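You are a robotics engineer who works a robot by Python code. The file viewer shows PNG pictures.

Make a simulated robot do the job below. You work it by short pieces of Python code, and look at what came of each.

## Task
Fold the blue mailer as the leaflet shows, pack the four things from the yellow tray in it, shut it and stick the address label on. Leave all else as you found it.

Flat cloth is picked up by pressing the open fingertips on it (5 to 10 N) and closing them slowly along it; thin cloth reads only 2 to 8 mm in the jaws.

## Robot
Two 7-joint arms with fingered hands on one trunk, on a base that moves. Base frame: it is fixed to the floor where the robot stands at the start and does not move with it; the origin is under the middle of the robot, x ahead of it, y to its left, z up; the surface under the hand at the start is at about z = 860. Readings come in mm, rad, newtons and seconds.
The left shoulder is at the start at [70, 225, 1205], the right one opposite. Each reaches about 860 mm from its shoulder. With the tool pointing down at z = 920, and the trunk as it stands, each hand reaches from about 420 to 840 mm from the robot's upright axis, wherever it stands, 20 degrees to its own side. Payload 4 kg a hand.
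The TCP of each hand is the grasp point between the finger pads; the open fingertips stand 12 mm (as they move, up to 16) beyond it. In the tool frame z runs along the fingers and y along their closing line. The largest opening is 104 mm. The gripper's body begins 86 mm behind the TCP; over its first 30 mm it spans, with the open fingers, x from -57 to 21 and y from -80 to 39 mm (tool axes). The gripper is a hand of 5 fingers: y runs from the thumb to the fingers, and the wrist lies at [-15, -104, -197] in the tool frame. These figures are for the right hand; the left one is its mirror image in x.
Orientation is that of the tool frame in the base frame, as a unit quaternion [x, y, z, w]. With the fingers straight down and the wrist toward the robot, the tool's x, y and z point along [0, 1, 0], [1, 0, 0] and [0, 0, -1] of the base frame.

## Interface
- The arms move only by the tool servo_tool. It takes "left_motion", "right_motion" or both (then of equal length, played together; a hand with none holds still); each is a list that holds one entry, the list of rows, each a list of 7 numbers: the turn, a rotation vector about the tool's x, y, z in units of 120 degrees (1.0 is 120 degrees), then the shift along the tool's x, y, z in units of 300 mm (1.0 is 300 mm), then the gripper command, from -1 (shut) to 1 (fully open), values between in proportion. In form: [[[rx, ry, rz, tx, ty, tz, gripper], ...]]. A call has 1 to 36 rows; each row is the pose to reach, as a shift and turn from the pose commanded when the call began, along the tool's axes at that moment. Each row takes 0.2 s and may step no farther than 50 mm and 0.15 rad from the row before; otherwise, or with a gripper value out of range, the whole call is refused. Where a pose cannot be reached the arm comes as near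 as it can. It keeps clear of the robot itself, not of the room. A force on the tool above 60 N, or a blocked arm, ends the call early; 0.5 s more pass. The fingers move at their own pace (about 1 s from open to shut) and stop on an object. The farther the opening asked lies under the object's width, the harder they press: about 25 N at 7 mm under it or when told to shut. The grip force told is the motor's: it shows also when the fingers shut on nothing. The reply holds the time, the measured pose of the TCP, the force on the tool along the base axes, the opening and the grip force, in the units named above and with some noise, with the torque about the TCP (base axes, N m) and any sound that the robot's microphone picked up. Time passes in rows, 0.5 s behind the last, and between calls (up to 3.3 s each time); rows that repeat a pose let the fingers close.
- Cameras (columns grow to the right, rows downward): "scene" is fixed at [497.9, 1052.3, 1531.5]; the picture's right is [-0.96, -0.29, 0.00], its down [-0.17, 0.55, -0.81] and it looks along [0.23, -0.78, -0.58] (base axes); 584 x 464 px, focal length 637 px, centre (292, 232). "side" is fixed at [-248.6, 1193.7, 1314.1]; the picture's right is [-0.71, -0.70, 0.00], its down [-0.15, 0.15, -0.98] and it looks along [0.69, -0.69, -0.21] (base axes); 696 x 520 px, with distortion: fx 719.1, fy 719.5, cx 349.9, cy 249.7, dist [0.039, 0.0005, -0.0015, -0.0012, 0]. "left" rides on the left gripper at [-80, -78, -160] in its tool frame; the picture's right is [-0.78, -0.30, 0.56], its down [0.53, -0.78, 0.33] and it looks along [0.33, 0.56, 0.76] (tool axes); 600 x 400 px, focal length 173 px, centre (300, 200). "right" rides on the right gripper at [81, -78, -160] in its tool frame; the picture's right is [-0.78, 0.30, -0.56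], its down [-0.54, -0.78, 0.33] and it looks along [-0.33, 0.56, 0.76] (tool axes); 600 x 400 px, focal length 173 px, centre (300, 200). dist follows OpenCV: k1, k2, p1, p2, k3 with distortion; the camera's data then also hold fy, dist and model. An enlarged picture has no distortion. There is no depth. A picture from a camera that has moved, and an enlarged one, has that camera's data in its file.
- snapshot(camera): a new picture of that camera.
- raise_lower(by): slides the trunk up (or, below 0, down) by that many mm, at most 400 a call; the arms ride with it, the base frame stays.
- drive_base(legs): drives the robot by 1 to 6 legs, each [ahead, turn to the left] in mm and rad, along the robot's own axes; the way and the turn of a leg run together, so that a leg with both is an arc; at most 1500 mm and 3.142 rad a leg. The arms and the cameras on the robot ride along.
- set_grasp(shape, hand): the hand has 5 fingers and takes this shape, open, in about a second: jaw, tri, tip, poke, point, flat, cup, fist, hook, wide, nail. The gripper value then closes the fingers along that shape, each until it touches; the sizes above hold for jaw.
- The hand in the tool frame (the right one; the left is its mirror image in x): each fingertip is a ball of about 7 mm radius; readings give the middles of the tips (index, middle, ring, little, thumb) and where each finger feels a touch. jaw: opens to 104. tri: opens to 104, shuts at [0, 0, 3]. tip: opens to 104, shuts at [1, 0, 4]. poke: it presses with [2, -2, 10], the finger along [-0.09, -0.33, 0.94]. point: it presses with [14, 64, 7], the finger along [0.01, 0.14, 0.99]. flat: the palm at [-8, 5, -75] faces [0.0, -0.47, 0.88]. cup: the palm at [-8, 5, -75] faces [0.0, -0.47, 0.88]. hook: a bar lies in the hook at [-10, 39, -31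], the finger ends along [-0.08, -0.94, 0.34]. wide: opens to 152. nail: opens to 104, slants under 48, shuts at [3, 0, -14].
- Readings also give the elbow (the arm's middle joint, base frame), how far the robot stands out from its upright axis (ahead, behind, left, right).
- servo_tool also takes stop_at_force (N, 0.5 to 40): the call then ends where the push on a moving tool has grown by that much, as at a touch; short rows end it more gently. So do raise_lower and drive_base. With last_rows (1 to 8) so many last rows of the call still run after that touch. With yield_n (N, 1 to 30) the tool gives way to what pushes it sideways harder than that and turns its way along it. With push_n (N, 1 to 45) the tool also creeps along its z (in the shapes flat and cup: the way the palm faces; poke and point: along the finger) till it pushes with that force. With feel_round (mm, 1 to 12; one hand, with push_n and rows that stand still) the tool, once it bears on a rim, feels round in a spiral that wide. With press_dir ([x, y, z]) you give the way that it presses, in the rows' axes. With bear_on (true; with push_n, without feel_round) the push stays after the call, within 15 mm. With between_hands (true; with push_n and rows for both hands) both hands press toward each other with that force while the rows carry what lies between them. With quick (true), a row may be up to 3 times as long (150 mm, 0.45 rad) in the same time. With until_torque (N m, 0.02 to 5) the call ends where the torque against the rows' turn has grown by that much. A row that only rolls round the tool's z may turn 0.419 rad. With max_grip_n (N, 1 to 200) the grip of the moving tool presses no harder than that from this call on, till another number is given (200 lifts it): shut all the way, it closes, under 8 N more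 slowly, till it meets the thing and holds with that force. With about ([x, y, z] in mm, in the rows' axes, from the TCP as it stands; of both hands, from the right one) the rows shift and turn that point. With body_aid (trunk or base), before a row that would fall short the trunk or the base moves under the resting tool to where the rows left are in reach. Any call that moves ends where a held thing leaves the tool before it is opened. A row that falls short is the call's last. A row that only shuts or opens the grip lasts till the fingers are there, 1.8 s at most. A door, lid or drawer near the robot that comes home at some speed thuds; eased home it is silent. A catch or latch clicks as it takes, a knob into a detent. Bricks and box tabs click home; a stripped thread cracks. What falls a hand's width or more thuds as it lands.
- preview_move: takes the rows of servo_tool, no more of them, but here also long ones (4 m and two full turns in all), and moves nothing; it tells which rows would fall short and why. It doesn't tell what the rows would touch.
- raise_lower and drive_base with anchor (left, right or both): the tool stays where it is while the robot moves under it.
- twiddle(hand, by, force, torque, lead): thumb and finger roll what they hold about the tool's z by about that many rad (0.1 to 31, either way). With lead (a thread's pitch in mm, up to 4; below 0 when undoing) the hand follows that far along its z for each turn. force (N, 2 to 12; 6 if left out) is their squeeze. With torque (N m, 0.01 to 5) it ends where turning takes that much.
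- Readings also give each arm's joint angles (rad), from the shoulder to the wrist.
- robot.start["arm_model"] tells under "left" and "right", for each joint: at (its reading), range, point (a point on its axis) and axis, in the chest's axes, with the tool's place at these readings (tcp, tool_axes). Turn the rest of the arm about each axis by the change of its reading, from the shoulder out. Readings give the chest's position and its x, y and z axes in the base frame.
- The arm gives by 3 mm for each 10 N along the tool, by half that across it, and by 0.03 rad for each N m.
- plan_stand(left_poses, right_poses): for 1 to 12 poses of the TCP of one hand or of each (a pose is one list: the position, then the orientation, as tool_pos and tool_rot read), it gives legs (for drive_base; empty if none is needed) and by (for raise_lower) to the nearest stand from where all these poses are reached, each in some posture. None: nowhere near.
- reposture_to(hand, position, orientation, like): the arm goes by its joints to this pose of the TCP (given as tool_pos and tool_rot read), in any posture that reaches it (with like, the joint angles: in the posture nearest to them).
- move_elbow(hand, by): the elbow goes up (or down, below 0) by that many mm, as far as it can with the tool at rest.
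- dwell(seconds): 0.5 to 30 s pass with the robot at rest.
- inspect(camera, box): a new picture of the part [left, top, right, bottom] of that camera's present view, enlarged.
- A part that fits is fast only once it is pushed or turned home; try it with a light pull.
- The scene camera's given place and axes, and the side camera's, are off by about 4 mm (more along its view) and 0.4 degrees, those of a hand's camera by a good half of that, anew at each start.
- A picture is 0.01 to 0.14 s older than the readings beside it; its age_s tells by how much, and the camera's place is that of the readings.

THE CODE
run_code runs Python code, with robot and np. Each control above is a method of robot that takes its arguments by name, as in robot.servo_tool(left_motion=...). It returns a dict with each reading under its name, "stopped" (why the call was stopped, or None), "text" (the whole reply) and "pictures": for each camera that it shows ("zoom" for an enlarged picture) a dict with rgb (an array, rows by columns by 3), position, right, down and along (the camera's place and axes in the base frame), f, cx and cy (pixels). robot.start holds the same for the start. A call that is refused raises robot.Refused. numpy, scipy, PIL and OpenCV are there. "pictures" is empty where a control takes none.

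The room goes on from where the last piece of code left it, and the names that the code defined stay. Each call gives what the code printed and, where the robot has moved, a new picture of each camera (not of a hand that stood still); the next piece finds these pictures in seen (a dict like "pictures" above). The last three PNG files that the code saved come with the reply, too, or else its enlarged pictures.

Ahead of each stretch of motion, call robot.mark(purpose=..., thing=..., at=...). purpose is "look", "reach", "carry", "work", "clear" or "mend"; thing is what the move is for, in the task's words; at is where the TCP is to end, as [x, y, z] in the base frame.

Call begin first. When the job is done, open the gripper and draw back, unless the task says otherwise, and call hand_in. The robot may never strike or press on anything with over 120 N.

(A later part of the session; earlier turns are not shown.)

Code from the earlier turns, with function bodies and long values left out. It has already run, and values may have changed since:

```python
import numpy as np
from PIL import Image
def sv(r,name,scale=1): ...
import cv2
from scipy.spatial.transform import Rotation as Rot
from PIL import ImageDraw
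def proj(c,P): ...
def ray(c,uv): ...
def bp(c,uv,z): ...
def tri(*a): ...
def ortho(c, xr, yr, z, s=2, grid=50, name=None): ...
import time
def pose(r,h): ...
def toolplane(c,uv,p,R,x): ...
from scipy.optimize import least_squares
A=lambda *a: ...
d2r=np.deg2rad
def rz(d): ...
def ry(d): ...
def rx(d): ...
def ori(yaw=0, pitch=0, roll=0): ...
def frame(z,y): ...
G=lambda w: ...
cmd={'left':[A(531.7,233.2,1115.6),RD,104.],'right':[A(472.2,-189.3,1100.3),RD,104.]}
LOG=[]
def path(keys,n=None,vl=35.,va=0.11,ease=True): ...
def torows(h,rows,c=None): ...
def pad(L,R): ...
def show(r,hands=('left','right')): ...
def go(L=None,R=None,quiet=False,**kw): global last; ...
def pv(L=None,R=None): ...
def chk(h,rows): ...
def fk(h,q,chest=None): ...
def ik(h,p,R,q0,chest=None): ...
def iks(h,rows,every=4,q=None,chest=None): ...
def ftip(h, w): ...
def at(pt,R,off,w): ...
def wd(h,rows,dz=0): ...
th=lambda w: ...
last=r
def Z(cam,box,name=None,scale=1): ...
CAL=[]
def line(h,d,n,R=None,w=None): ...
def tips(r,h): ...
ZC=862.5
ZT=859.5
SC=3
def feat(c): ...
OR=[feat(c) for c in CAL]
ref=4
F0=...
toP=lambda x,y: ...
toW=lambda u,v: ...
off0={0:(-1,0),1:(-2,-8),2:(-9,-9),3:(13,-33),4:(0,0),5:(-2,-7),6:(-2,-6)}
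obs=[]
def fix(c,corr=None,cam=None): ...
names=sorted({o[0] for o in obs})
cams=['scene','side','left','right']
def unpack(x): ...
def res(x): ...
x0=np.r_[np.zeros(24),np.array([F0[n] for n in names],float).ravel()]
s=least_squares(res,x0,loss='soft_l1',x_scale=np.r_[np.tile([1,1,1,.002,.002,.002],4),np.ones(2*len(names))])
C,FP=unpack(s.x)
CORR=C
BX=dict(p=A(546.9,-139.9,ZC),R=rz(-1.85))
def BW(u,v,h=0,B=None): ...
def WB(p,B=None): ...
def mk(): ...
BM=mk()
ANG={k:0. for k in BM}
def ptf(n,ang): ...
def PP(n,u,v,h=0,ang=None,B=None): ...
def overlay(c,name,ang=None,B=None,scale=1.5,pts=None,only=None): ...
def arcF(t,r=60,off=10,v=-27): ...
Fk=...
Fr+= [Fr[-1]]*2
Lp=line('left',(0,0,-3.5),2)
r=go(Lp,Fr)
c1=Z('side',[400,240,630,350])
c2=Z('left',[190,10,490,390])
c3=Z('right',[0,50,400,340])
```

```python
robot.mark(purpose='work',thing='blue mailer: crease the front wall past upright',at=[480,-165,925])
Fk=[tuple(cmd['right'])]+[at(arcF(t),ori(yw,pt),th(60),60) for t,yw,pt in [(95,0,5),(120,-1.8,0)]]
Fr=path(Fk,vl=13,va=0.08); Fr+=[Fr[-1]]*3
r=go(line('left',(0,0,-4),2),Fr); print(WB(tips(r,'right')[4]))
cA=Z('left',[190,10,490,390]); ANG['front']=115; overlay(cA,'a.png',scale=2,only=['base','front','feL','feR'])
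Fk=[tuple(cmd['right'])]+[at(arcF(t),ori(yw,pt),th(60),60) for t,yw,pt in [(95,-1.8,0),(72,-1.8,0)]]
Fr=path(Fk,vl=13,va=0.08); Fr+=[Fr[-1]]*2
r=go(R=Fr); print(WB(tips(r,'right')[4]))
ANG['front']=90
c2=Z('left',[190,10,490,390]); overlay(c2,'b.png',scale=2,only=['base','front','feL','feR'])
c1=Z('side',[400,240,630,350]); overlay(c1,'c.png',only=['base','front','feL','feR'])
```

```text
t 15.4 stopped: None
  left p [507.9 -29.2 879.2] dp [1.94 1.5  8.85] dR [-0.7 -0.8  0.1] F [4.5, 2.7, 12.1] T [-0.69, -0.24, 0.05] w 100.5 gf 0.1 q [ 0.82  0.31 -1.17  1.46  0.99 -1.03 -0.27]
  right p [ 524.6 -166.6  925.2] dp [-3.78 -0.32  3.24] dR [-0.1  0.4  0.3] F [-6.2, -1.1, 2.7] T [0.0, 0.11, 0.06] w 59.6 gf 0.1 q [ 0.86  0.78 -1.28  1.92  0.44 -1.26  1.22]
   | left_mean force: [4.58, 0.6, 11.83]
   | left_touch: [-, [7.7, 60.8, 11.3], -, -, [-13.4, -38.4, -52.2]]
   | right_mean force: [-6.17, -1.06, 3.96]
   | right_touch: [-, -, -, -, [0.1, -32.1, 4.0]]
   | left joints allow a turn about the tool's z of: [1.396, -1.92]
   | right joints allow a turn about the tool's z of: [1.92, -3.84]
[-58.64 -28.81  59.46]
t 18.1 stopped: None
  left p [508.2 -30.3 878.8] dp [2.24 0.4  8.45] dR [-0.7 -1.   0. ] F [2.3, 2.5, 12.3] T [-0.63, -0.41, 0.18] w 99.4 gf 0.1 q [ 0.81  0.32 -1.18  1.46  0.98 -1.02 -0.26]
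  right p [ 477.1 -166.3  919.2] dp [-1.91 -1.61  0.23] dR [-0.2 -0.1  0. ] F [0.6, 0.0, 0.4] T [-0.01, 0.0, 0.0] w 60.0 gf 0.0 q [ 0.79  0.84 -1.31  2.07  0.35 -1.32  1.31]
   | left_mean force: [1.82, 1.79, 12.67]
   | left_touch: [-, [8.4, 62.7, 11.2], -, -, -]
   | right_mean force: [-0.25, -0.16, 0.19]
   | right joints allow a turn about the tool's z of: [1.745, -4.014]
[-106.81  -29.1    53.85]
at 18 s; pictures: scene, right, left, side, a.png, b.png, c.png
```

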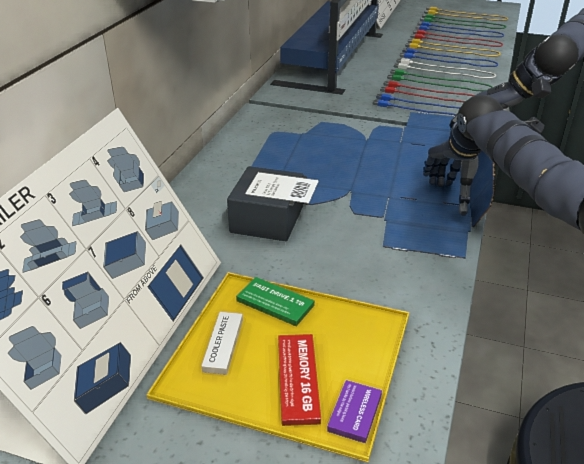

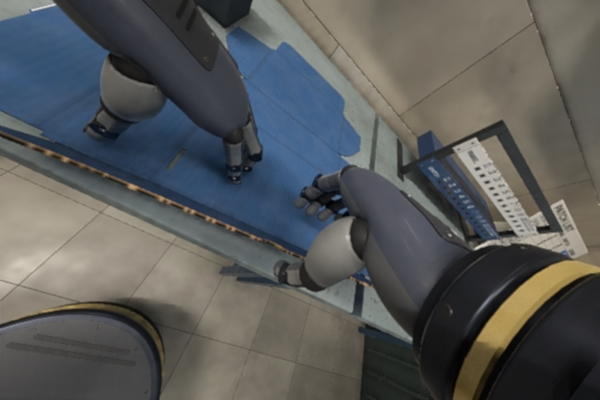

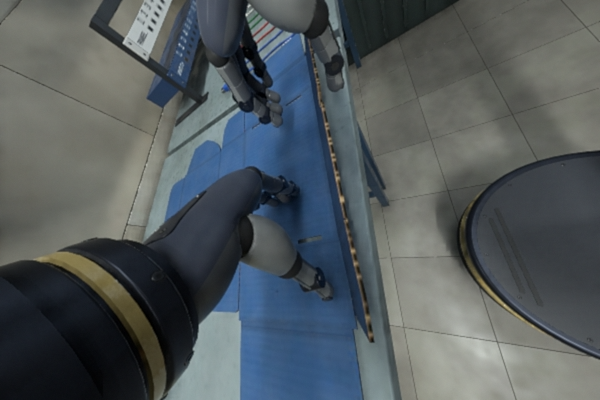

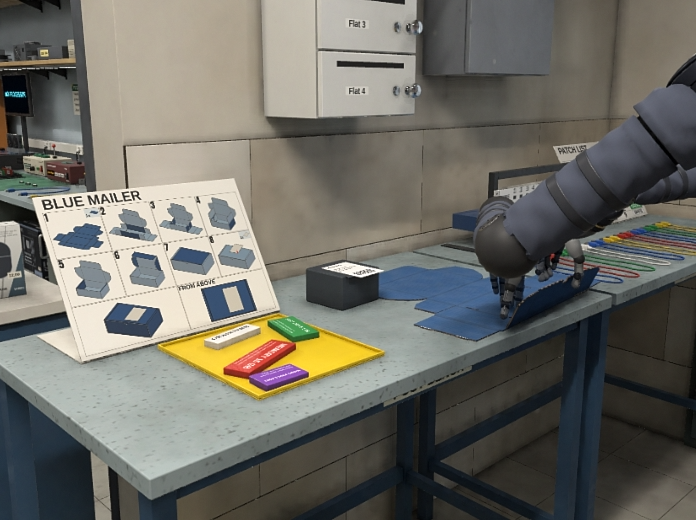

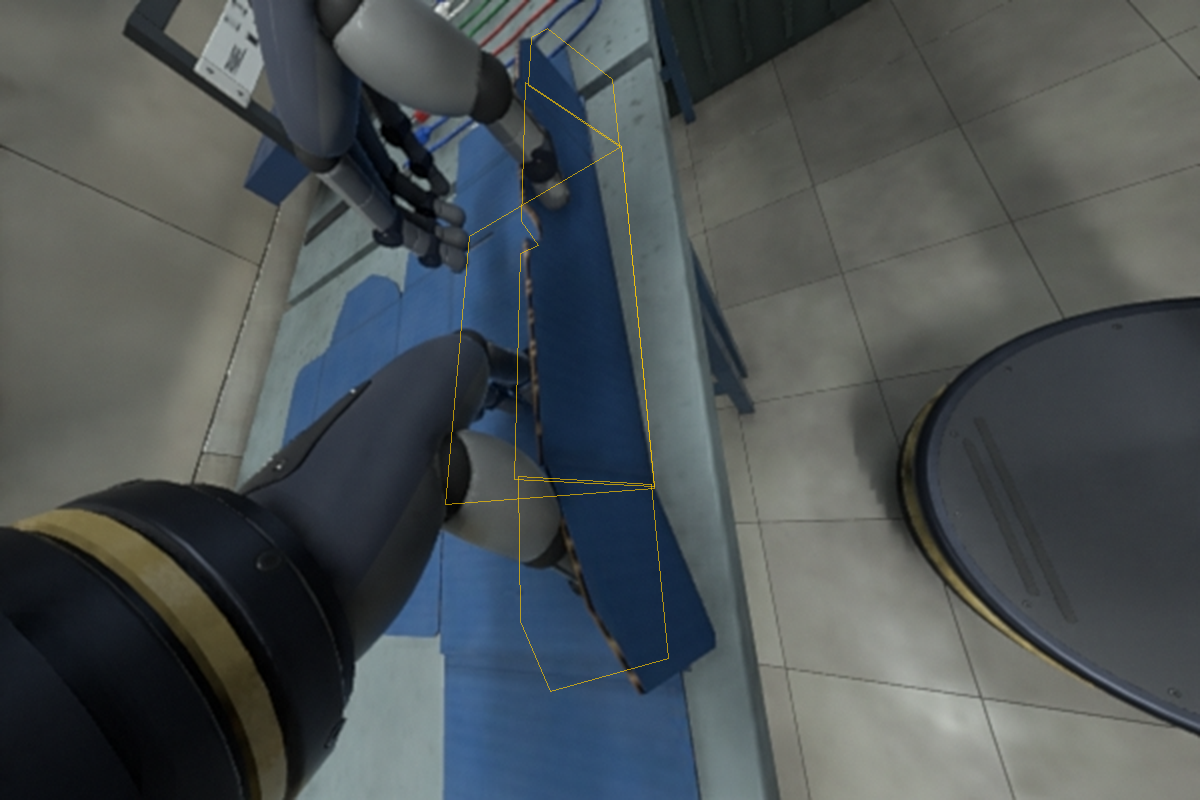

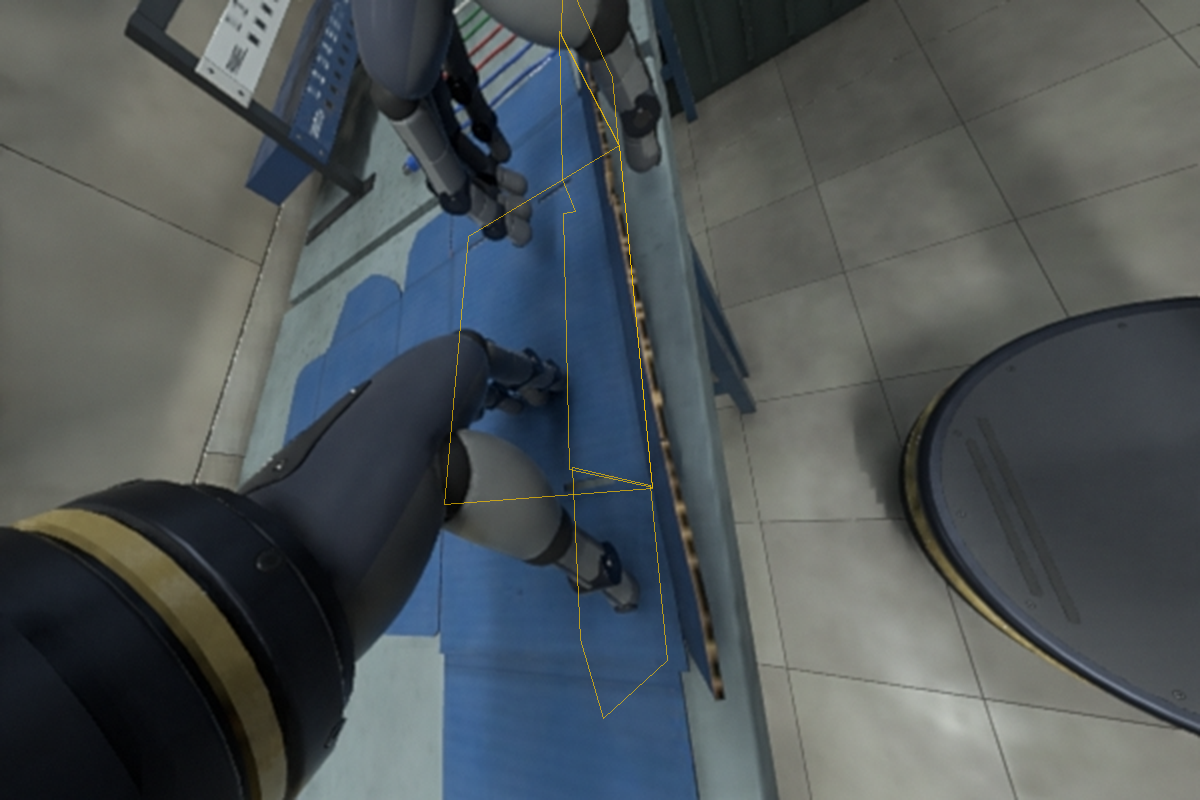

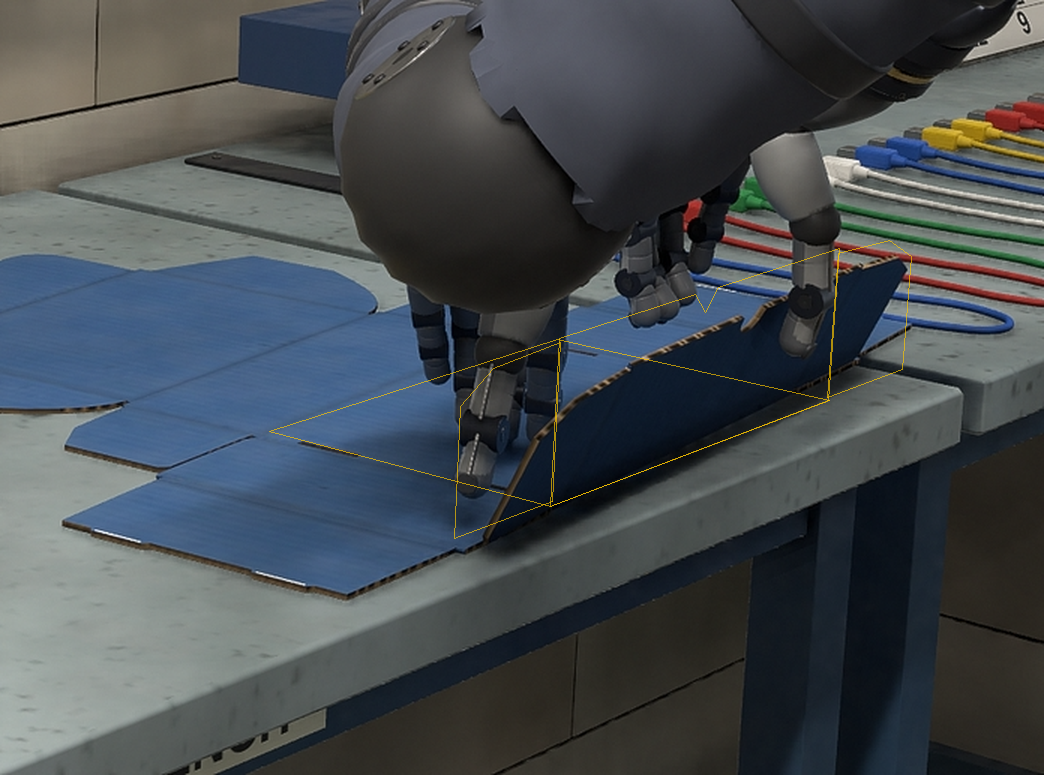

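```python
# capsule model of hands and arms
MCP=A((9,32,-82),(-11,34,-83),(-28,30,-82),(-43,22,-79)); FL=A((48,27,17),(52,28,18),(49,27,17),(38,21,15))
TIP_O=A((6,58,3),(-11,59,4),(-28,60,0),(-43,57,-19),(0,-60,2)); TIP_S=A((6,7,4),(-11,7,4),(-27,8,0),(-42,10,-12),(0,-8,3))
def finger(m,t,L):
    d=np.linalg.norm((t-m)[1:]); bs=np.linspace(0,1.9,96)
    Y=L[0]+L[1]*np.cos(bs)+L[2]*np.cos(1.7*bs); X=L[1]*np.sin(bs)+L[2]*np.sin(1.7*bs); i=np.argmin(abs(np.hypot(X,Y)-d)); b=bs[i]
    a=np.arctan2(t[1]-m[1],t[2]-m[2])+np.arctan2(X[i],Y[i]); f=np.cumsum(L)/L.sum()
    p1=m+A((t[0]-m[0])*f[0],L[0]*np.sin(a),L[0]*np.cos(a)); p2=p1+A((t[0]-m[0])*(f[1]-f[0]),L[1]*np.sin(a-b),L[1]*np.cos(a-b))
    return p1,p2
_hc={}
def handcaps(h,w=104,T=None):
    key=(h,round(w)) if T is None else None
    if key in _hc: return _hc[key]
    s=A(1 if h=='right' else -1,1,1)
    T=TIP_S+(TIP_O-TIP_S)*w/104 if T is None else np.array(T)*s
    C=[]
    for i,n in enumerate(('idx','mid','ring','lit')):
        p1,p2=finger(MCP[i],T[i],FL[i]); C+=[(n+'1',MCP[i],p1,9.5),(n+'2',p1,p2,8.5),(n+'3',p2,T[i],7.3)]
        C.append(('palm',A(-15+(MCP[i][0]+15)*0.55,-45,-122),MCP[i]+A(0,-5,-3),14))
    b=A(3,-33,-95); t=T[4]; u=(t-b)/np.linalg.norm(t-b); o=A(0,-u[2],u[1]); k=(104-(T[1][1]-T[4][1]-15))/104
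    m1=b+(t-b)*0.45+o*(1+6*k); m2=b+(t-b)*0.8+o*(1+5*k)
    C+=[('th1',b,m1,14.5),('th2',m1,m2,10),('th3',m2,t,7.8),('ring',A(-15,-68,-149),A(-15,-80,-165),41),('wrist',A(-15,-104,-197),A(-15,-104,-197),47),('cam',A(50,-84,-168),A(86,-84,-168),22)]
    C=[(n,a*s,b*s,r) for n,a,b,r in C]
    if key: _hc[key]=C
    return C
def worldcaps(r,arm=True):
    out=[]
    for h in ('left','right'):
        p,R=pose(r,h); out+=[(h[0]+n,p+R.apply(a),p+R.apply(b),rad) for n,a,b,rad in handcaps(h,T=r[h+'_fingertips'])]
        if arm:
            pts=fk(h,r[h+'_joint angles'],np.array(r['chest position']))[2]; e=np.array(r[h+'_elbow'])
            out+=[(h[0]+'fore',e,pts[5],58),(h[0]+'upper',pts[1],e,70)]
    return out
def segdist(P,a,b):
    d=b-a; t=np.clip((P-a)@d/(d@d+1e-9),0,1); return np.linalg.norm(P-a-t[:,None]*d,axis=1)
def polys(ang,B,h=0):
    out={}
    for n in BM:
        R,t=ptf(n,ang); L=np.array([(u,v,h) for u,v in BM[n][3]],float); out[n]=B['p']+B['R'].apply(L@R.T+t)
    return out
from matplotlib.path import Path as MPath
def visible(c,P,ang,B,caps,marg=3):
    o=c['position']; vis=np.ones(len(P),bool); D=P-o; Ln=np.linalg.norm(D,axis=1); U=D/Ln[:,None]
    for n,a,b,rad in caps:
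        if n[1:]=='cam' and n[0]==c['cam'][0] and c['cam'] in('left','right'): continue
        for t in np.linspace(0,1,max(2,int(np.linalg.norm(b-a)/(rad*0.5))+1)):
            q=a+(b-a)*t-o; s=U@q; vis&=~((s>0)&(s<Ln)&(np.linalg.norm(q-s[:,None]*U,axis=1)<rad+marg))
    for n in BM:
        R,t=ptf(n,ang); ob=(B['R'].inv().apply(o-B['p'])-t)@R; Pb=(B['R'].inv().apply(P-B['p'])-t)@R
        s=(ob[2]+1.5)/(ob[2]-Pb[:,2]+1e-9); X=ob+(Pb-ob)*s[:,None]
        vis&=~((s>0)&((1-s)*Ln>3)&(abs(Pb[:,2]+1.5)>2)&MPath(np.array(BM[n][3],float)).contains_points(X[:,:2]))
    return vis
def edgepts(step=4):
    E=[]
    for n in BM:
        O=np.array(BM[n][3],float)
        for i in range(len(O)):
            a,b=O[i],O[(i+1)%len(O)]; L=np.linalg.norm(b-a); k=max(1,int(L/step))
            for t in (np.arange(k)+.5)/k: E.append((n,*(a+(b-a)*t),*((b-a)/L)))
    return E
EP=edgepts(3); EPn=np.array([e[0] for e in EP]); EPv=np.array([e[1:] for e in EP])
def epw(ang,B,h=0,dt=0):
    P=np.zeros((len(EP),3))
    for n in BM:
        m=EPn==n; R,t=ptf(n,ang); P[m]=np.c_[EPv[m,:2]+dt*EPv[m,2:],np.full(m.sum(),h)]@R.T+t
    return B['p']+B['R'].apply(P)
def overlay(c,name,ang=None,B=None,scale=1.5,pts=None,only=None,r=None,hand=False):
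    ang=ang or ANG; B=B or BX; c=fix(c); im=Image.fromarray(c['rgb']); im=im.resize((int(im.width*scale),int(im.height*scale)),Image.LANCZOS); D=ImageDraw.Draw(im,'RGBA')
    P=epw(ang,B,-1.5); caps=worldcaps(r or last); v=visible(c,P,ang,B,caps,0)
    if only: v&=np.isin(EPn,only)
    for x in proj(c,P[v])*scale: D.rectangle([x[0]-.5,x[1]-.5,x[0]+.5,x[1]+.5],fill=(255,230,0,230))
    if pts is not None:
        for x in proj(c,pts)*scale: D.ellipse([x[0]-3,x[1]-3,x[0]+3,x[1]+3],outline=(255,0,0,255))
    if hand:
        for n,a,b,rad in caps:
            for q in (a,b):
                x=proj(c,q)[0]*scale; z=(q-c['position'])@c['along']
                if z>60: k=rad*c['f']/z*scale; D.ellipse([x[0]-k,x[1]-k,x[0]+k,x[1]+k],outline=(0,255,0,200))
    im.save(name)
cs=Z('scene',[245,90,535,280]); ortho(fix(cs),(370,950),(-450,180),ZC,1.6,name='a.png')
cr=Z('right',[0,20,420,330]); overlay(cr,'b.png',scale=2,hand=True,only=['base']); overlay(c1,'c.png',hand=True,only=['base'])
```

```text
Traceback (most recent call last):
  File "code18", line 42, in <module>
    from matplotlib.path import Path as MPath
ModuleNotFoundError: No module named 'matplotlib'
at 18 s; pictures: none, as the robot has not moved
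```

```python
def inpoly(O,X):
    O=np.array(O,float); ins=np.zeros(len(X),bool)
    for i in range(len(O)):
        a,b=O[i],O[(i+1)%len(O)]
        ins^=((a[1]>X[:,1])!=(b[1]>X[:,1]))&(X[:,0]<(b[0]-a[0])*(X[:,1]-a[1])/(b[1]-a[1]+1e-12)+a[0])
    return ins
def visible(c,P,ang,B,caps,marg=3):
    o=c['position']; vis=np.ones(len(P),bool); D=P-o; Ln=np.linalg.norm(D,axis=1); U=D/Ln[:,None]
    for n,a,b,rad in caps:
        if n[1:] in('cam','wrist','fore','upper') and n[0]==c['cam'][0] and c['cam'] in('left','right'): continue
        for t in np.linspace(0,1,max(2,int(np.linalg.norm(b-a)/(rad*0.5))+1)):
            q=a+(b-a)*t-o; s=U@q; vis&=~((s>0)&(s<Ln)&(np.linalg.norm(q-s[:,None]*U,axis=1)<rad+marg))
    for n in BM:
        R,t=ptf(n,ang); ob=(B['R'].inv().apply(o-B['p'])-t)@R; Pb=(B['R'].inv().apply(P-B['p'])-t)@R
        s=(ob[2]+1.5)/(ob[2]-Pb[:,2]+1e-9); X=ob+(Pb-ob)*s[:,None]
        vis&=~((s>0)&((1-s)*Ln>3)&(abs(Pb[:,2]+1.5)>2)&inpoly(BM[n][3],X[:,:2]))
    return vis
def edgepts(step=4):
    E=[]
    for n in BM:
        O=np.array(BM[n][3],float)
        for i in range(len(O)):
            a,b=O[i],O[(i+1)%len(O)]; L=np.linalg.norm(b-a); k=max(1,int(L/step))
            for t in (np.arange(k)+.5)/k: E.append((n,*(a+(b-a)*t),*((b-a)/L)))
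    return E
EP=edgepts(3); EPn=np.array([e[0] for e in EP]); EPv=np.array([e[1:] for e in EP]); EPm={n:EPn==n for n in BM}
def epw(ang,B,h=0,dt=0):
    P=np.zeros((len(EP),3))
    for n in BM:
        m=EPm[n]; R,t=ptf(n,ang); P[m]=np.c_[EPv[m,:2]+dt*EPv[m,2:],np.full(m.sum(),h)]@R.T+t
    return B['p']+B['R'].apply(P)
def overlay(c,name,ang=None,B=None,scale=1.5,pts=None,only=None,r=None,hand=False):
    ang=ang or ANG; B=B or BX; c=fix(c); im=Image.fromarray(c['rgb']); im=im.resize((int(im.width*scale),int(im.height*scale)),Image.LANCZOS); D=ImageDraw.Draw(im,'RGBA')
    P=epw(ang,B,-1.5); caps=worldcaps(r or last); v=visible(c,P,ang,B,caps,0)
    if only is not None: v&=np.isin(EPn,only)
    for x in proj(c,P[v])*scale: D.rectangle([x[0]-.5,x[1]-.5,x[0]+.5,x[1]+.5],fill=(255,230,0,230))
    if pts is not None:
        for x in proj(c,pts)*scale: D.ellipse([x[0]-3,x[1]-3,x[0]+3,x[1]+3],outline=(255,0,0,255))
    if hand:
        for n,a,b,rad in caps:
            for q in (a,b):
                x=proj(c,q)[0]*scale; z=(q-c['position'])@c['along']
                if z>60: k=rad*c['f']/z*scale; D.ellipse([x[0]-k,x[1]-k,x[0]+k,x[1]+k],outline=(0,255,0,200))
    im.save(name)
cs=Z('scene',[245,90,535,280]); ortho(fix(cs),(370,950),(-450,180),ZC,1.6,name='a.png')
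cr=Z('right',[0,20,420,330]); overlay(cr,'b.png',scale=2,hand=True,only=['base']); overlay(c1,'c.png',hand=True,only=['base'])
```

```text
at 18 s; pictures: a.png, b.png, c.png
```

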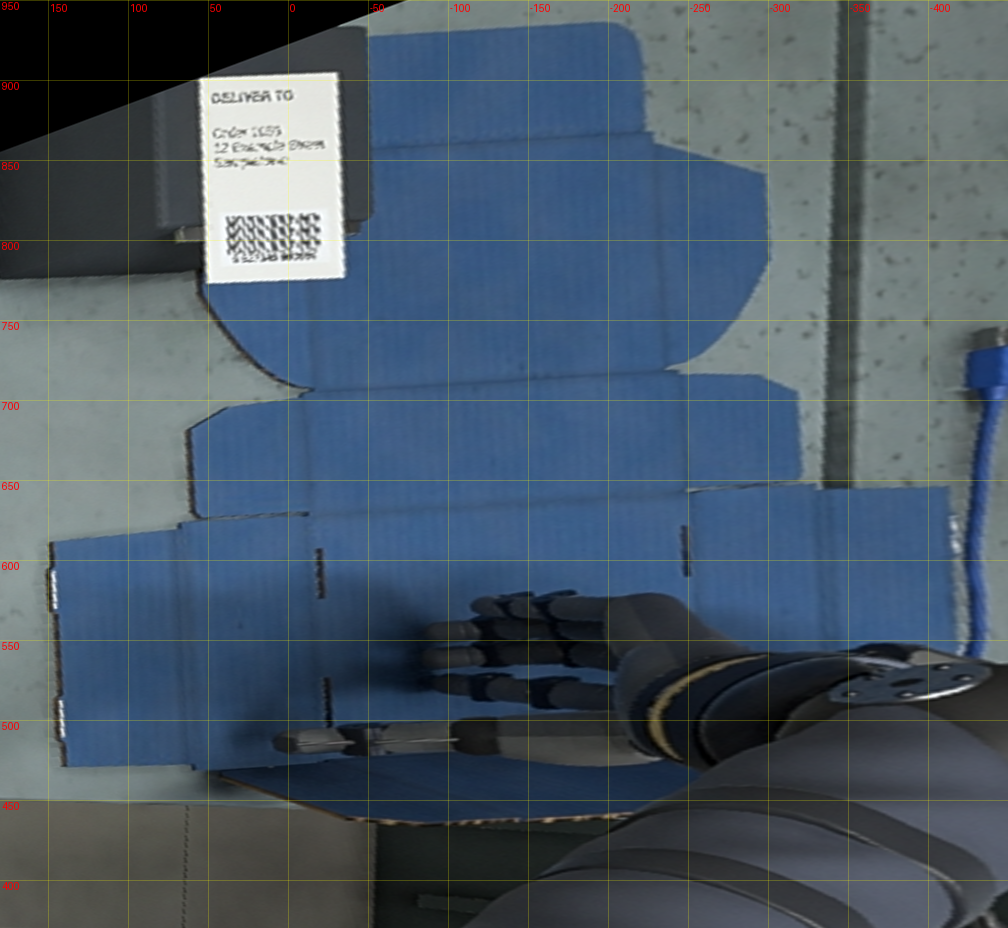

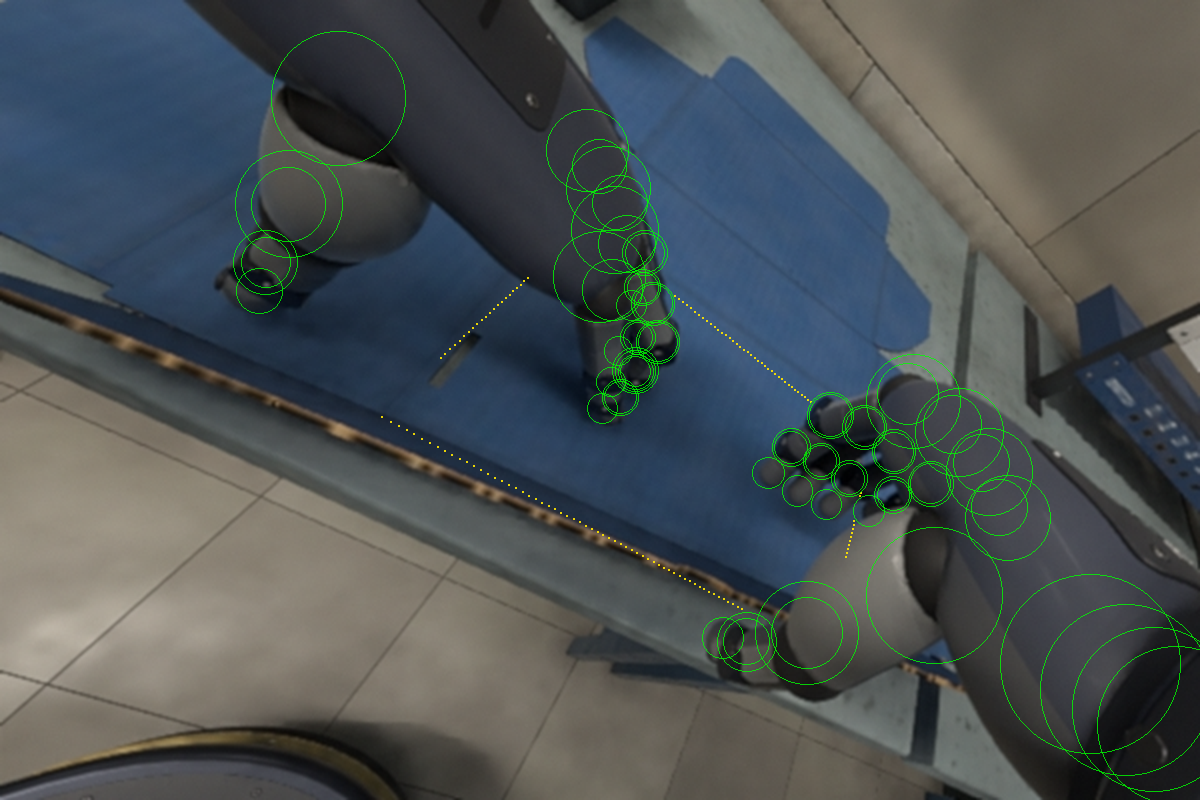

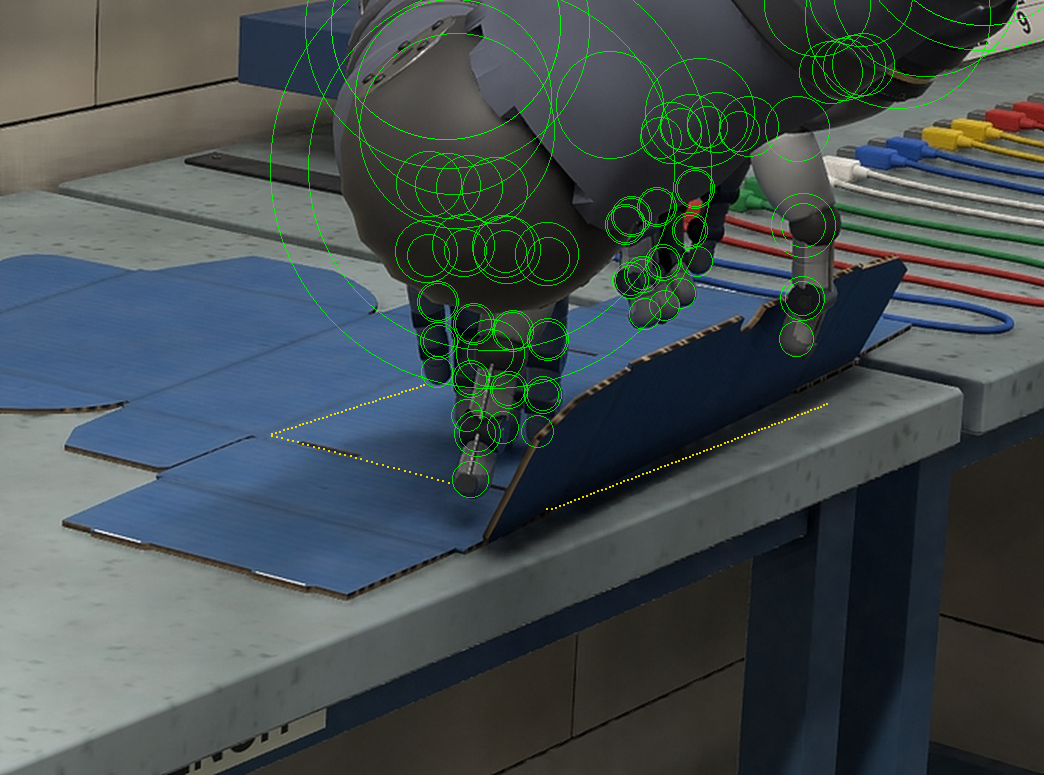

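```python
from scipy.ndimage import map_coordinates
from scipy.optimize import minimize
def prep(c,mm):
    c=fix(c); dist=max(np.linalg.norm(BX['p']+A(0,0,40)-c['position']),150); sg=max(mm*c['f']/dist,0.9)
    im=np.log(c['rgb'].astype(np.float32)+25); f=np.stack([im.mean(-1),1.5*(im[...,2]-im[...,0])],-1)
    f=cv2.GaussianBlur(f,(0,0),sg); c['gx']=np.gradient(f,axis=1)*sg; c['gy']=np.gradient(f,axis=0)*sg; return c
def score(cs,viss,ang,B,sel=None):
    P=epw(ang,B,-1.5); P2=epw(ang,B,-1.5,1.); tot=0
    for c,v in zip(cs,viss):
        m=v if sel is None else v&sel
        if not m.any(): continue
        a=proj(c,P[m]); t=proj(c,P2[m])-a; t/=np.linalg.norm(t,axis=1)[:,None]+1e-9; co=[a[:,1]-.5,a[:,0]-.5]; g=0; gt=0
        for k in range(2):
            gx=map_coordinates(c['gx'][...,k],co,order=1); gy=map_coordinates(c['gy'][...,k],co,order=1)
            g=g+(gx*t[:,1]-gy*t[:,0])**2; gt=gt+(gx*t[:,0]+gy*t[:,1])**2
        x=np.maximum(np.sqrt(g)-np.sqrt(gt),0); tot+=(x/(x+0.06)).sum()
    return tot
def kids(n): return [n]+[k for m in BM if BM[m][0]==n for k in kids(m)]
def fit(cams,angs=(),pose6='xyw',scan=None,r=None,mms=(4,2,1.2),use=None):
    global BX
    caps=worldcaps(r or last); sel=None if use is None else np.isin(EPn,use)
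    def mkB(B0,x):
        d=dict(zip(pose6,x)); return dict(p=B0['p']+A(d.get('x',0),d.get('y',0),d.get('z',0)),R=rz(d.get('w',0)/3)*B0['R']*ry(d.get('p',0)/3)*rx(d.get('r',0)/3))
    for mm in mms:
        cs=[prep(c,mm) for c in cams]
        if scan and mm==mms[0]:
            for n,(a,b) in scan.items():
                ts=np.arange(a,b+.1,3.); sc=[]; s2=np.isin(EPn,kids(n))
                for t in ts:
                    an=dict(ANG); an[n]=t; P=epw(an,BX,-1.5); sc.append(score(cs,[visible(c,P,an,BX,caps) for c in cs],an,BX,s2))
                ANG[n]=float(ts[np.argmax(sc)])
        P=epw(ANG,BX,-1.5); viss=[visible(c,P,ANG,BX,caps) for c in cs]; k=len(pose6); B0=dict(BX)
        def f(x):
            an=dict(ANG)
            for n,d in zip(angs,x[k:]): an[n]+=d
            return -score(cs,viss,an,mkB(B0,x[:k]),sel)+0.02*(x**2).sum()
        n=k+len(angs); s=minimize(f,np.zeros(n),method='Nelder-Mead',options=dict(initial_simplex=np.r_[np.zeros((1,n)),np.eye(n)*mm],xatol=.1,fatol=.05,maxfev=120*n,adaptive=True))
        BX=mkB(B0,s.x[:k])
        for nme,d in zip(angs,s.x[k:]): ANG[nme]+=d
    print('box',BX['p'],BX['R'].as_euler('ZYX',degrees=True),{k:round(v,1) for k,v in ANG.items() if v})
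BX=dict(p=A(559,-137,ZC),R=rz(3.5)); ANG['front']=63
t0=time.time(); fit([cs,c1,c2,cr],['front','feL','feR'],scan={'front':(45,90)}); print(time.time()-t0)
overlay(c2,'a.png',scale=2); overlay(c1,'b.png')
keep=dict(ANG); rA=LOG[-2]; B1=dict(BX); ANG['front']=105; ANG['feL']=-25
fit([cA],['front','feL','feR'],pose6='',scan={'front':(90,125)},r=rA); overlay(cA,'c.png',scale=2,r=rA); ANG.update(keep)
```

```text
box [ 560.15 -138.12  862.5 ] [3.6 0.  0. ] {'front': np.float64(66.7), 'feL': np.float64(-1.2), 'feR': np.float64(-1.8)}
14.645862340927124
box [ 560.15 -138.12  862.5 ] [3.6 0.  0. ] {'front': np.float64(102.0), 'feL': np.float64(-17.3), 'feR': np.float64(-1.3)}
at 18 s; pictures: a.png, b.png, c.png
```

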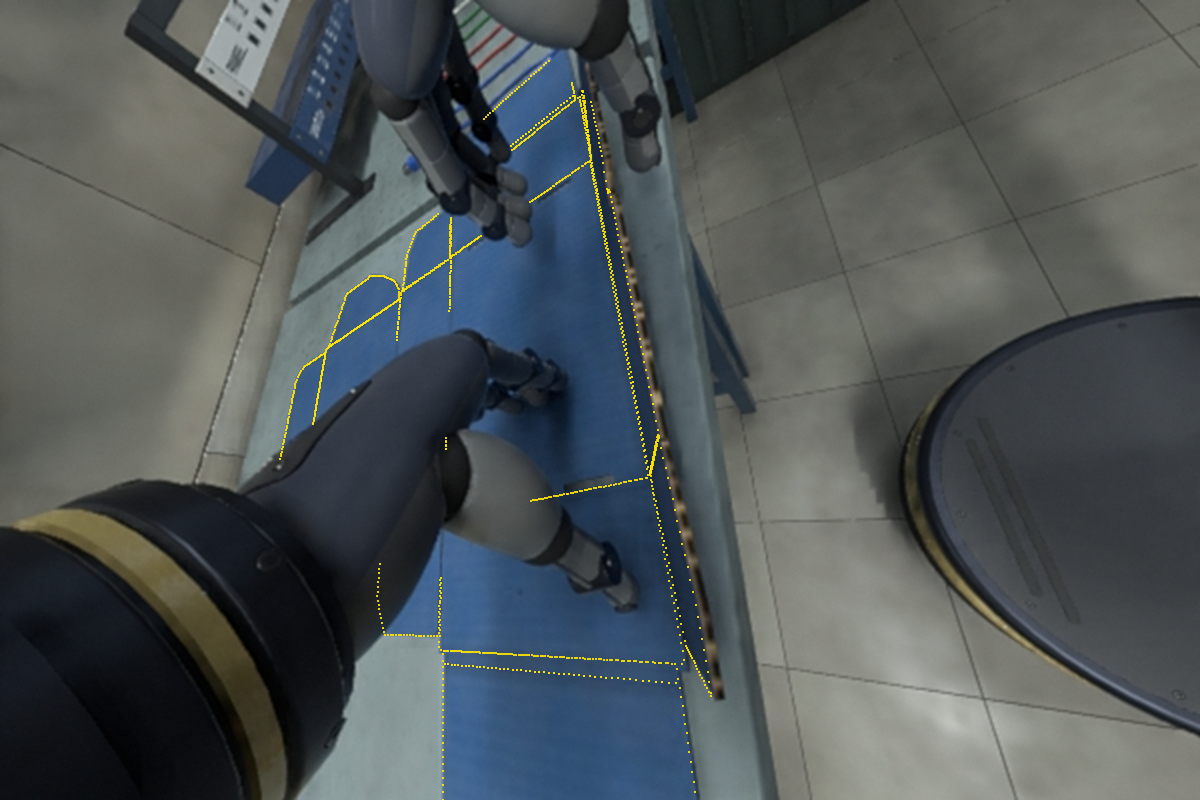

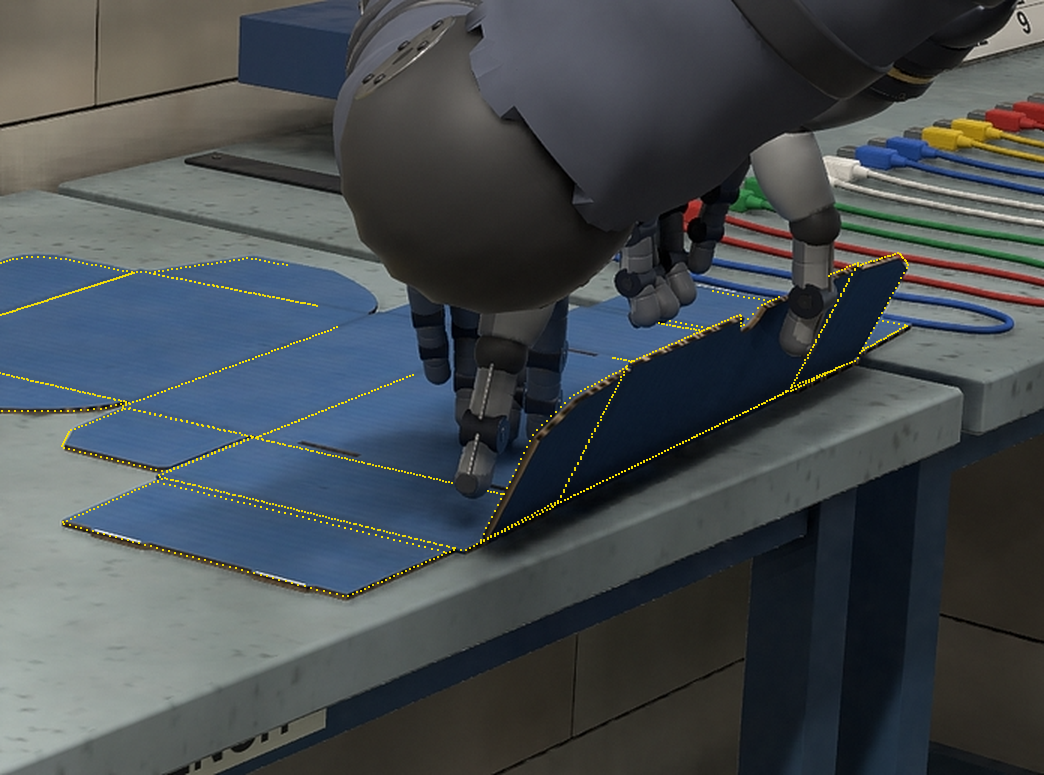

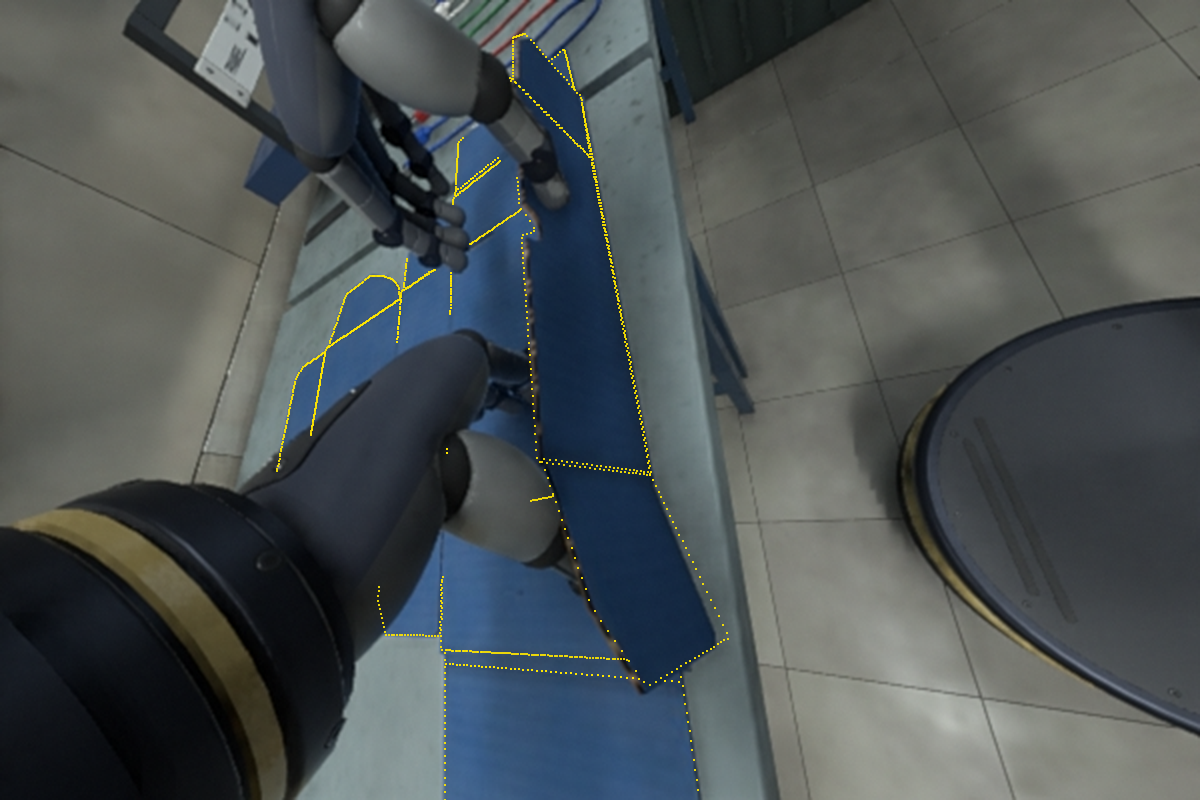

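```python
def capsW(h,row,T=None):
    p,R,w=row; return [(n,p+R.apply(a),p+R.apply(b),rad) for n,a,b,rad in handcaps(h,w,T)]
def samp(caps):
    P=[];Rr=[];N=[]
    for n,a,b,rad in caps:
        k=max(1,int(np.linalg.norm(b-a)/5)+1)
        for t in np.linspace(0,1,k+1): P.append(a+(b-a)*t); Rr.append(rad); N.append(n)
    return np.array(P),np.array(Rr),N
def boxd(P,c,hw,R=None):
    Q=P-c if R is None else R.inv().apply(P-c); q=abs(Q)-hw; return np.linalg.norm(np.maximum(q,0),axis=1)+np.minimum(q.max(1),0)
RT=rz(-1.85)
OBS={'table':(A(439,-140,ZT)+RT.apply(A(320,0,-17)),A(320,1200,17),RT),'printer':(A(826,123,895),A(70,62,38),RT)}
def clear(h,row,ang=None,B=None,thr=8,T=None,other=None):
    ang=ang or ANG; B=B or BX; P,rad,N=samp(capsW(h,row,T)); out={}
    Pb=B['R'].inv().apply(P-B['p'])
    for n in BM:
        R,t=ptf(n,ang); Q=(Pb-t)@R; O=np.array(BM[n][3],float)
        d2=np.min([segdist(Q[:,:2],O[i],O[(i+1)%len(O)]) for i in range(len(O))],0); d2[inpoly(O,Q[:,:2])]=0
        d=np.hypot(d2,np.maximum(abs(Q[:,2]+1.5)-1.5,0))-rad; i=d.argmin()
        if d[i]<thr: out[n]=(N[i],round(float(d[i]),1))
    for n,(c,hw,R) in OBS.items():
        d=boxd(P,c,hw,R)-rad; i=d.argmin()
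        if d[i]<thr: out[n]=(N[i],round(float(d[i]),1))
    if other is not None:
        P2,r2,N2=samp(capsW('left' if h=='right' else 'right',other)); D=np.linalg.norm(P[:,None]-P2[None],axis=2)-rad[:,None]-r2[None]; i,j=np.unravel_index(D.argmin(),D.shape)
        if D[i,j]<thr+17: out['hand']=(N[i],N2[j],round(float(D[i,j]),1))
    return out
ft=lambda h,w: ftip(h,w)[0]
def PU(yaw,dip=0,roll=0):  # left hand, palm up, pointing along yaw
    return rz(yaw)*ry(dip)*rx(roll)*frame((1,0,0),(0,0,-1))
for yaw in (-75,-60,-45):
  for roll in (0,20):
    Lk=[tuple(cmd['left']),(cmd['left'][0]+A(0,10,50),cmd['left'][1],104),(A(560,90,990),ori(0,20),90),(A(610,110,980),PU(yaw,25,75),80),at((660,90,ZT+25),PU(yaw,8,roll),ft('left',70),70),at((705,10,ZT+14),PU(yaw,5,roll),ft('left',70),70)]
    Lr=path(Lk); print('yaw',yaw,'roll',roll); q=iks('left',Lr,every=100); print(clear('left',Lr[-1],thr=3).get('table'))
```

```text
yaw -75 roll 0
0 [ 0.82  0.3  -1.18  1.44  0.99 -1.03 -0.27] err 0.0 0.000 elbow [ 308.  307. 1091.] wrist [ 490.   56. 1078.]
48 [ 1.08 -0.02 -0.49  0.13  1.37 -1.06  1.51] err 1.4 0.003 elbow [ 368.  208. 1166.] wrist [ 651.  190. 1038.]
('mid1', -8.8)
yaw -75 roll 20
0 [ 0.82  0.31 -1.18  1.44  0.99 -1.03 -0.27] err 0.0 0.000 elbow [ 308.  307. 1091.] wrist [ 490.   56. 1078.]
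44 [ 0.76  0.13 -0.55  0.8   1.21 -0.88  1.62] err 0.0 0.000 elbow [ 308.  257. 1079.] wrist [ 604.  178. 1027.]
('ring1', -10.8)
yaw -60 roll 0
0 [ 0.82  0.3  -1.18  1.44  0.99 -1.03 -0.27] err 0.0 0.000 elbow [ 308.  307. 1091.] wrist [ 490.   56. 1078.]
49 [ 0.74  0.03 -0.31  0.81  0.94 -1.01  2.07] err 0.0 0.000 elbow [ 305.  228. 1073.] wrist [ 608.  171. 1037.]
('mid1', -8.8)
yaw -60 roll 20
0 [ 0.82  0.3  -1.18  1.44  0.99 -1.03 -0.27] err 0.0 0.000 elbow [ 308.  307. 1091.] wrist [ 490.   56. 1078.]
45 [ 0.58  0.05 -0.38  1.05  0.75 -0.83  2.02] err 0.0 0.000 elbow [ 266.  234. 1040.] wrist [ 564.  146. 1027.]
('ring1', -10.8)
yaw -45 roll 0
0 [ 0.82  0.3  -1.18  1.44  0.99 -1.03 -0.27] err 0.0 0.000 elbow [ 308.  307. 1091.] wrist [ 490.   56. 1078.]
50 [ 0.58 -0.06 -0.21  1.05  0.59 -0.94  2.41] err 0.0 0.000 elbow [ 265.  203. 1040.] wrist [ 569.  140. 1037.]
('mid1', -8.8)
yaw -45 roll 20
0 [ 0.82  0.3  -1.18  1.44  0.99 -1.03 -0.27] err 0.0 0.000 elbow [ 308.  307. 1091.] wrist [ 490.   56. 1078.]
46 [ 0.48 -0.07 -0.3   1.18  0.31 -0.79  2.38] err 0.0 0.000 elbow [ 237.  196. 1022.] wrist [ 534.  105. 1027.]
('ring1', -10.8)
at 18 s; pictures: none, as the robot has not moved
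```

```python
def delay(rows,h,k): return [tuple(cmd[h])]*k+rows
def cl(h,rows,every=3,other=None,**kw):
    for i,row in enumerate(rows):
        if i%every==0 or i==len(rows)-1:
            c=clear(h,row,other=None if other is None else other[min(i,len(other)-1)],**kw)
            if c: print(' ',h,i,c)
Lk=[tuple(cmd['left']),(cmd['left'][0]+A(6,12,50),ori(-62,-2),104),(A(575,85,985),ori(-15,25),104),(A(650,125,985),PU(-65,28,70),104),at((692,120,915),PU(-70,14,10),ft('left',104),104)]
Lr=path(Lk,va=0.135); chk('left',Lr); wd('left',Lr); iks('left',Lr,every=6)
gp=PP('front',-77-52,28,-1.5); Rg=ori(3.6,21)
Rr=delay(path([tuple(cmd['right']),(gp,Rg,50)],vl=14,va=.07),'right',8); Rr+=[(gp,Rg,w) for w in (35,20,8,0,0,0)]
cl('left',Lr,other=Rr); cl('right',Rr); wd('right',Rr)
pv(Lr,Rr);
```

```text
left 34 max step [22.9   0.15]
left wrist dist [507 501 491 479 466 450 431 414 402 395 393 395 399 404 409 414 421 428 436 444 452 461 468 476 484 494 505 519 533 546 557 565 570 571]
0 [ 0.81  0.31 -1.18  1.45  0.99 -1.03 -0.26] err 0.0 0.000 elbow [ 307.  308. 1091.] wrist [ 490.   56. 1079.]
6 [ 0.74  0.49 -1.02  1.8   0.68 -1.04  0.24] err 0.0 0.000 elbow [ 278.  366. 1090.] wrist [ 450.  112. 1140.]
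12 [ 0.4   0.47 -0.72  1.93 -0.05 -0.97  0.83] err 0.0 0.000 elbow [ 199.  364. 1034.] wrist [ 409.  148. 1112.]
18 [ 0.32  0.35 -0.41  1.78  0.21 -0.9   1.21] err 0.0 0.000 elbow [ 186.  330. 1014.] wrist [ 454.  200. 1103.]
24 [ 0.4   0.23 -0.22  1.56  0.53 -1.01  1.52] err 0.0 0.000 elbow [ 213.  296. 1016.] wrist [ 506.  235. 1099.]
30 [ 0.67  0.17 -0.18  1.17  0.77 -1.33  1.86] err 0.0 0.000 elbow [ 288.  278. 1063.] wrist [ 592.  253. 1119.]
33 [ 0.73  0.18 -0.22  1.07  0.85 -1.36  1.92] err 0.0 0.000 elbow [ 301.  282. 1077.] wrist [ 608.  256. 1119.]
  left 0 {'base': ('mid3', -5.5), 'outL': ('th3', 6.3), 'table': ('mid3', -2.5)}
  right 0 {'front': ('th2', 3.7)}
  right 3 {'front': ('th2', 3.7)}
  right 6 {'front': ('th2', 3.7)}
  right 9 {'front': ('th2', 6.5)}
  right 18 {'front': ('idx3', 2.0)}
  right 21 {'front': ('mid3', -2.0)}
right wrist dist [363 363 363 363 363 363 363 363 360 355 350 346 344 344 344 345 345 345 345 345 345 345]
34 rows: every row is in reach
left fingertips at the last pose, as now bent (base frame): [[707.0, 126.0, 921.0], [692.0, 120.0, 917.0], [674.0, 119.0, 914.0], [654.0, 131.0, 919.0], [692.0, 91.0, 1033.0]]
right fingertips at the last pose, as now bent (base frame): [[494.0, -109.0, 919.0], [495.0, -126.0, 919.0], [496.0, -142.0, 923.0], [494.0, -158.0, 935.0], [424.0, -119.0, 893.0]]
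at 18 s; pictures: scene, side
```

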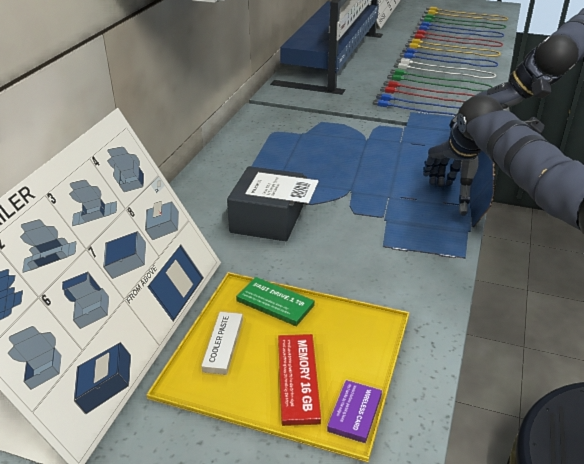

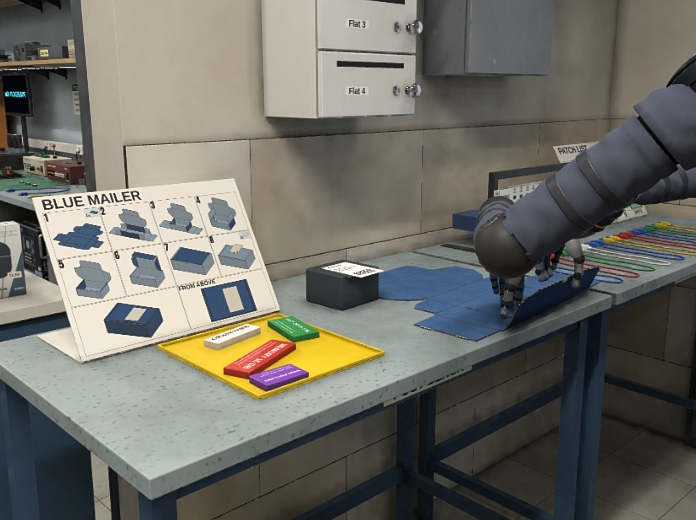

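```python
_path=path
def path(keys,n=None,**kw):
    rows=_path(keys,n=n,**kw)
    while True:
        pr=keys[0]; ok=True
        for x in rows:
            if np.linalg.norm(x[0]-pr[0])>46 or (pr[1].inv()*x[1]).magnitude()>0.143: ok=False
            pr=x
        if ok: return rows
        rows=_path(keys,n=len(rows)+1,**kw)
Lr=path(Lk,va=0.135); chk('left',Lr)
robot.mark(purpose='reach',thing='blue mailer: front wall (right hand), lid flap (left hand)',at=[float(x) for x in gp])
r=go(Lr,Rr)
cs=Z('scene',[245,90,535,280]); cr=Z('right',[0,20,420,330]); c1=Z('side',[370,220,630,350])
fit([cs,c1,cr],['front'],mms=(3,1.5)); overlay(cs,'a.png'); overlay(cr,'b.png')
```

```text
left 37 max step [20.98  0.14]
t 27.0 stopped: None
  left p [695.4 108.6 977.2] dp [-0.79 -1.61  3.  ] dR [ 0.7  0.3 -0. ] F [-0.5, -0.8, 0.7] T [-0.01, -0.02, 0.01] w 99.5 gf 0.0 q [ 0.74  0.21 -0.28  1.07  0.89 -1.34  1.94]
  right p [ 460.1 -116.3  910.2] dp [0.49 0.09 0.55] dR [-0.2  0.1  0.2] F [0.4, 0.1, 0.1] T [-0.02, -0.01, 0.05] w 4.8 gf 24.8 q [ 0.62  0.77 -1.45  2.13 -0.31 -1.29  1.51]
   | right_touch: [[3.2, 3.4, 2.2], [-11.4, 2.5, 3.5], [-28.7, 2.0, 1.2], [-42.6, 1.3, -11.8], [0.0, -0.7, 0.4]]
   | left joints allow a turn about the tool's z of: [1.222, -0.698]
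   | right joints allow a turn about the tool's z of: [1.745, -1.571]
box [ 556.88 -138.74  862.5 ] [1.79 0.   0.  ] {'front': np.float64(67.0), 'feL': np.float64(-1.2), 'feR': np.float64(-1.8)}
at 27 s; pictures: scene, right, left, side, a.png, b.png
```

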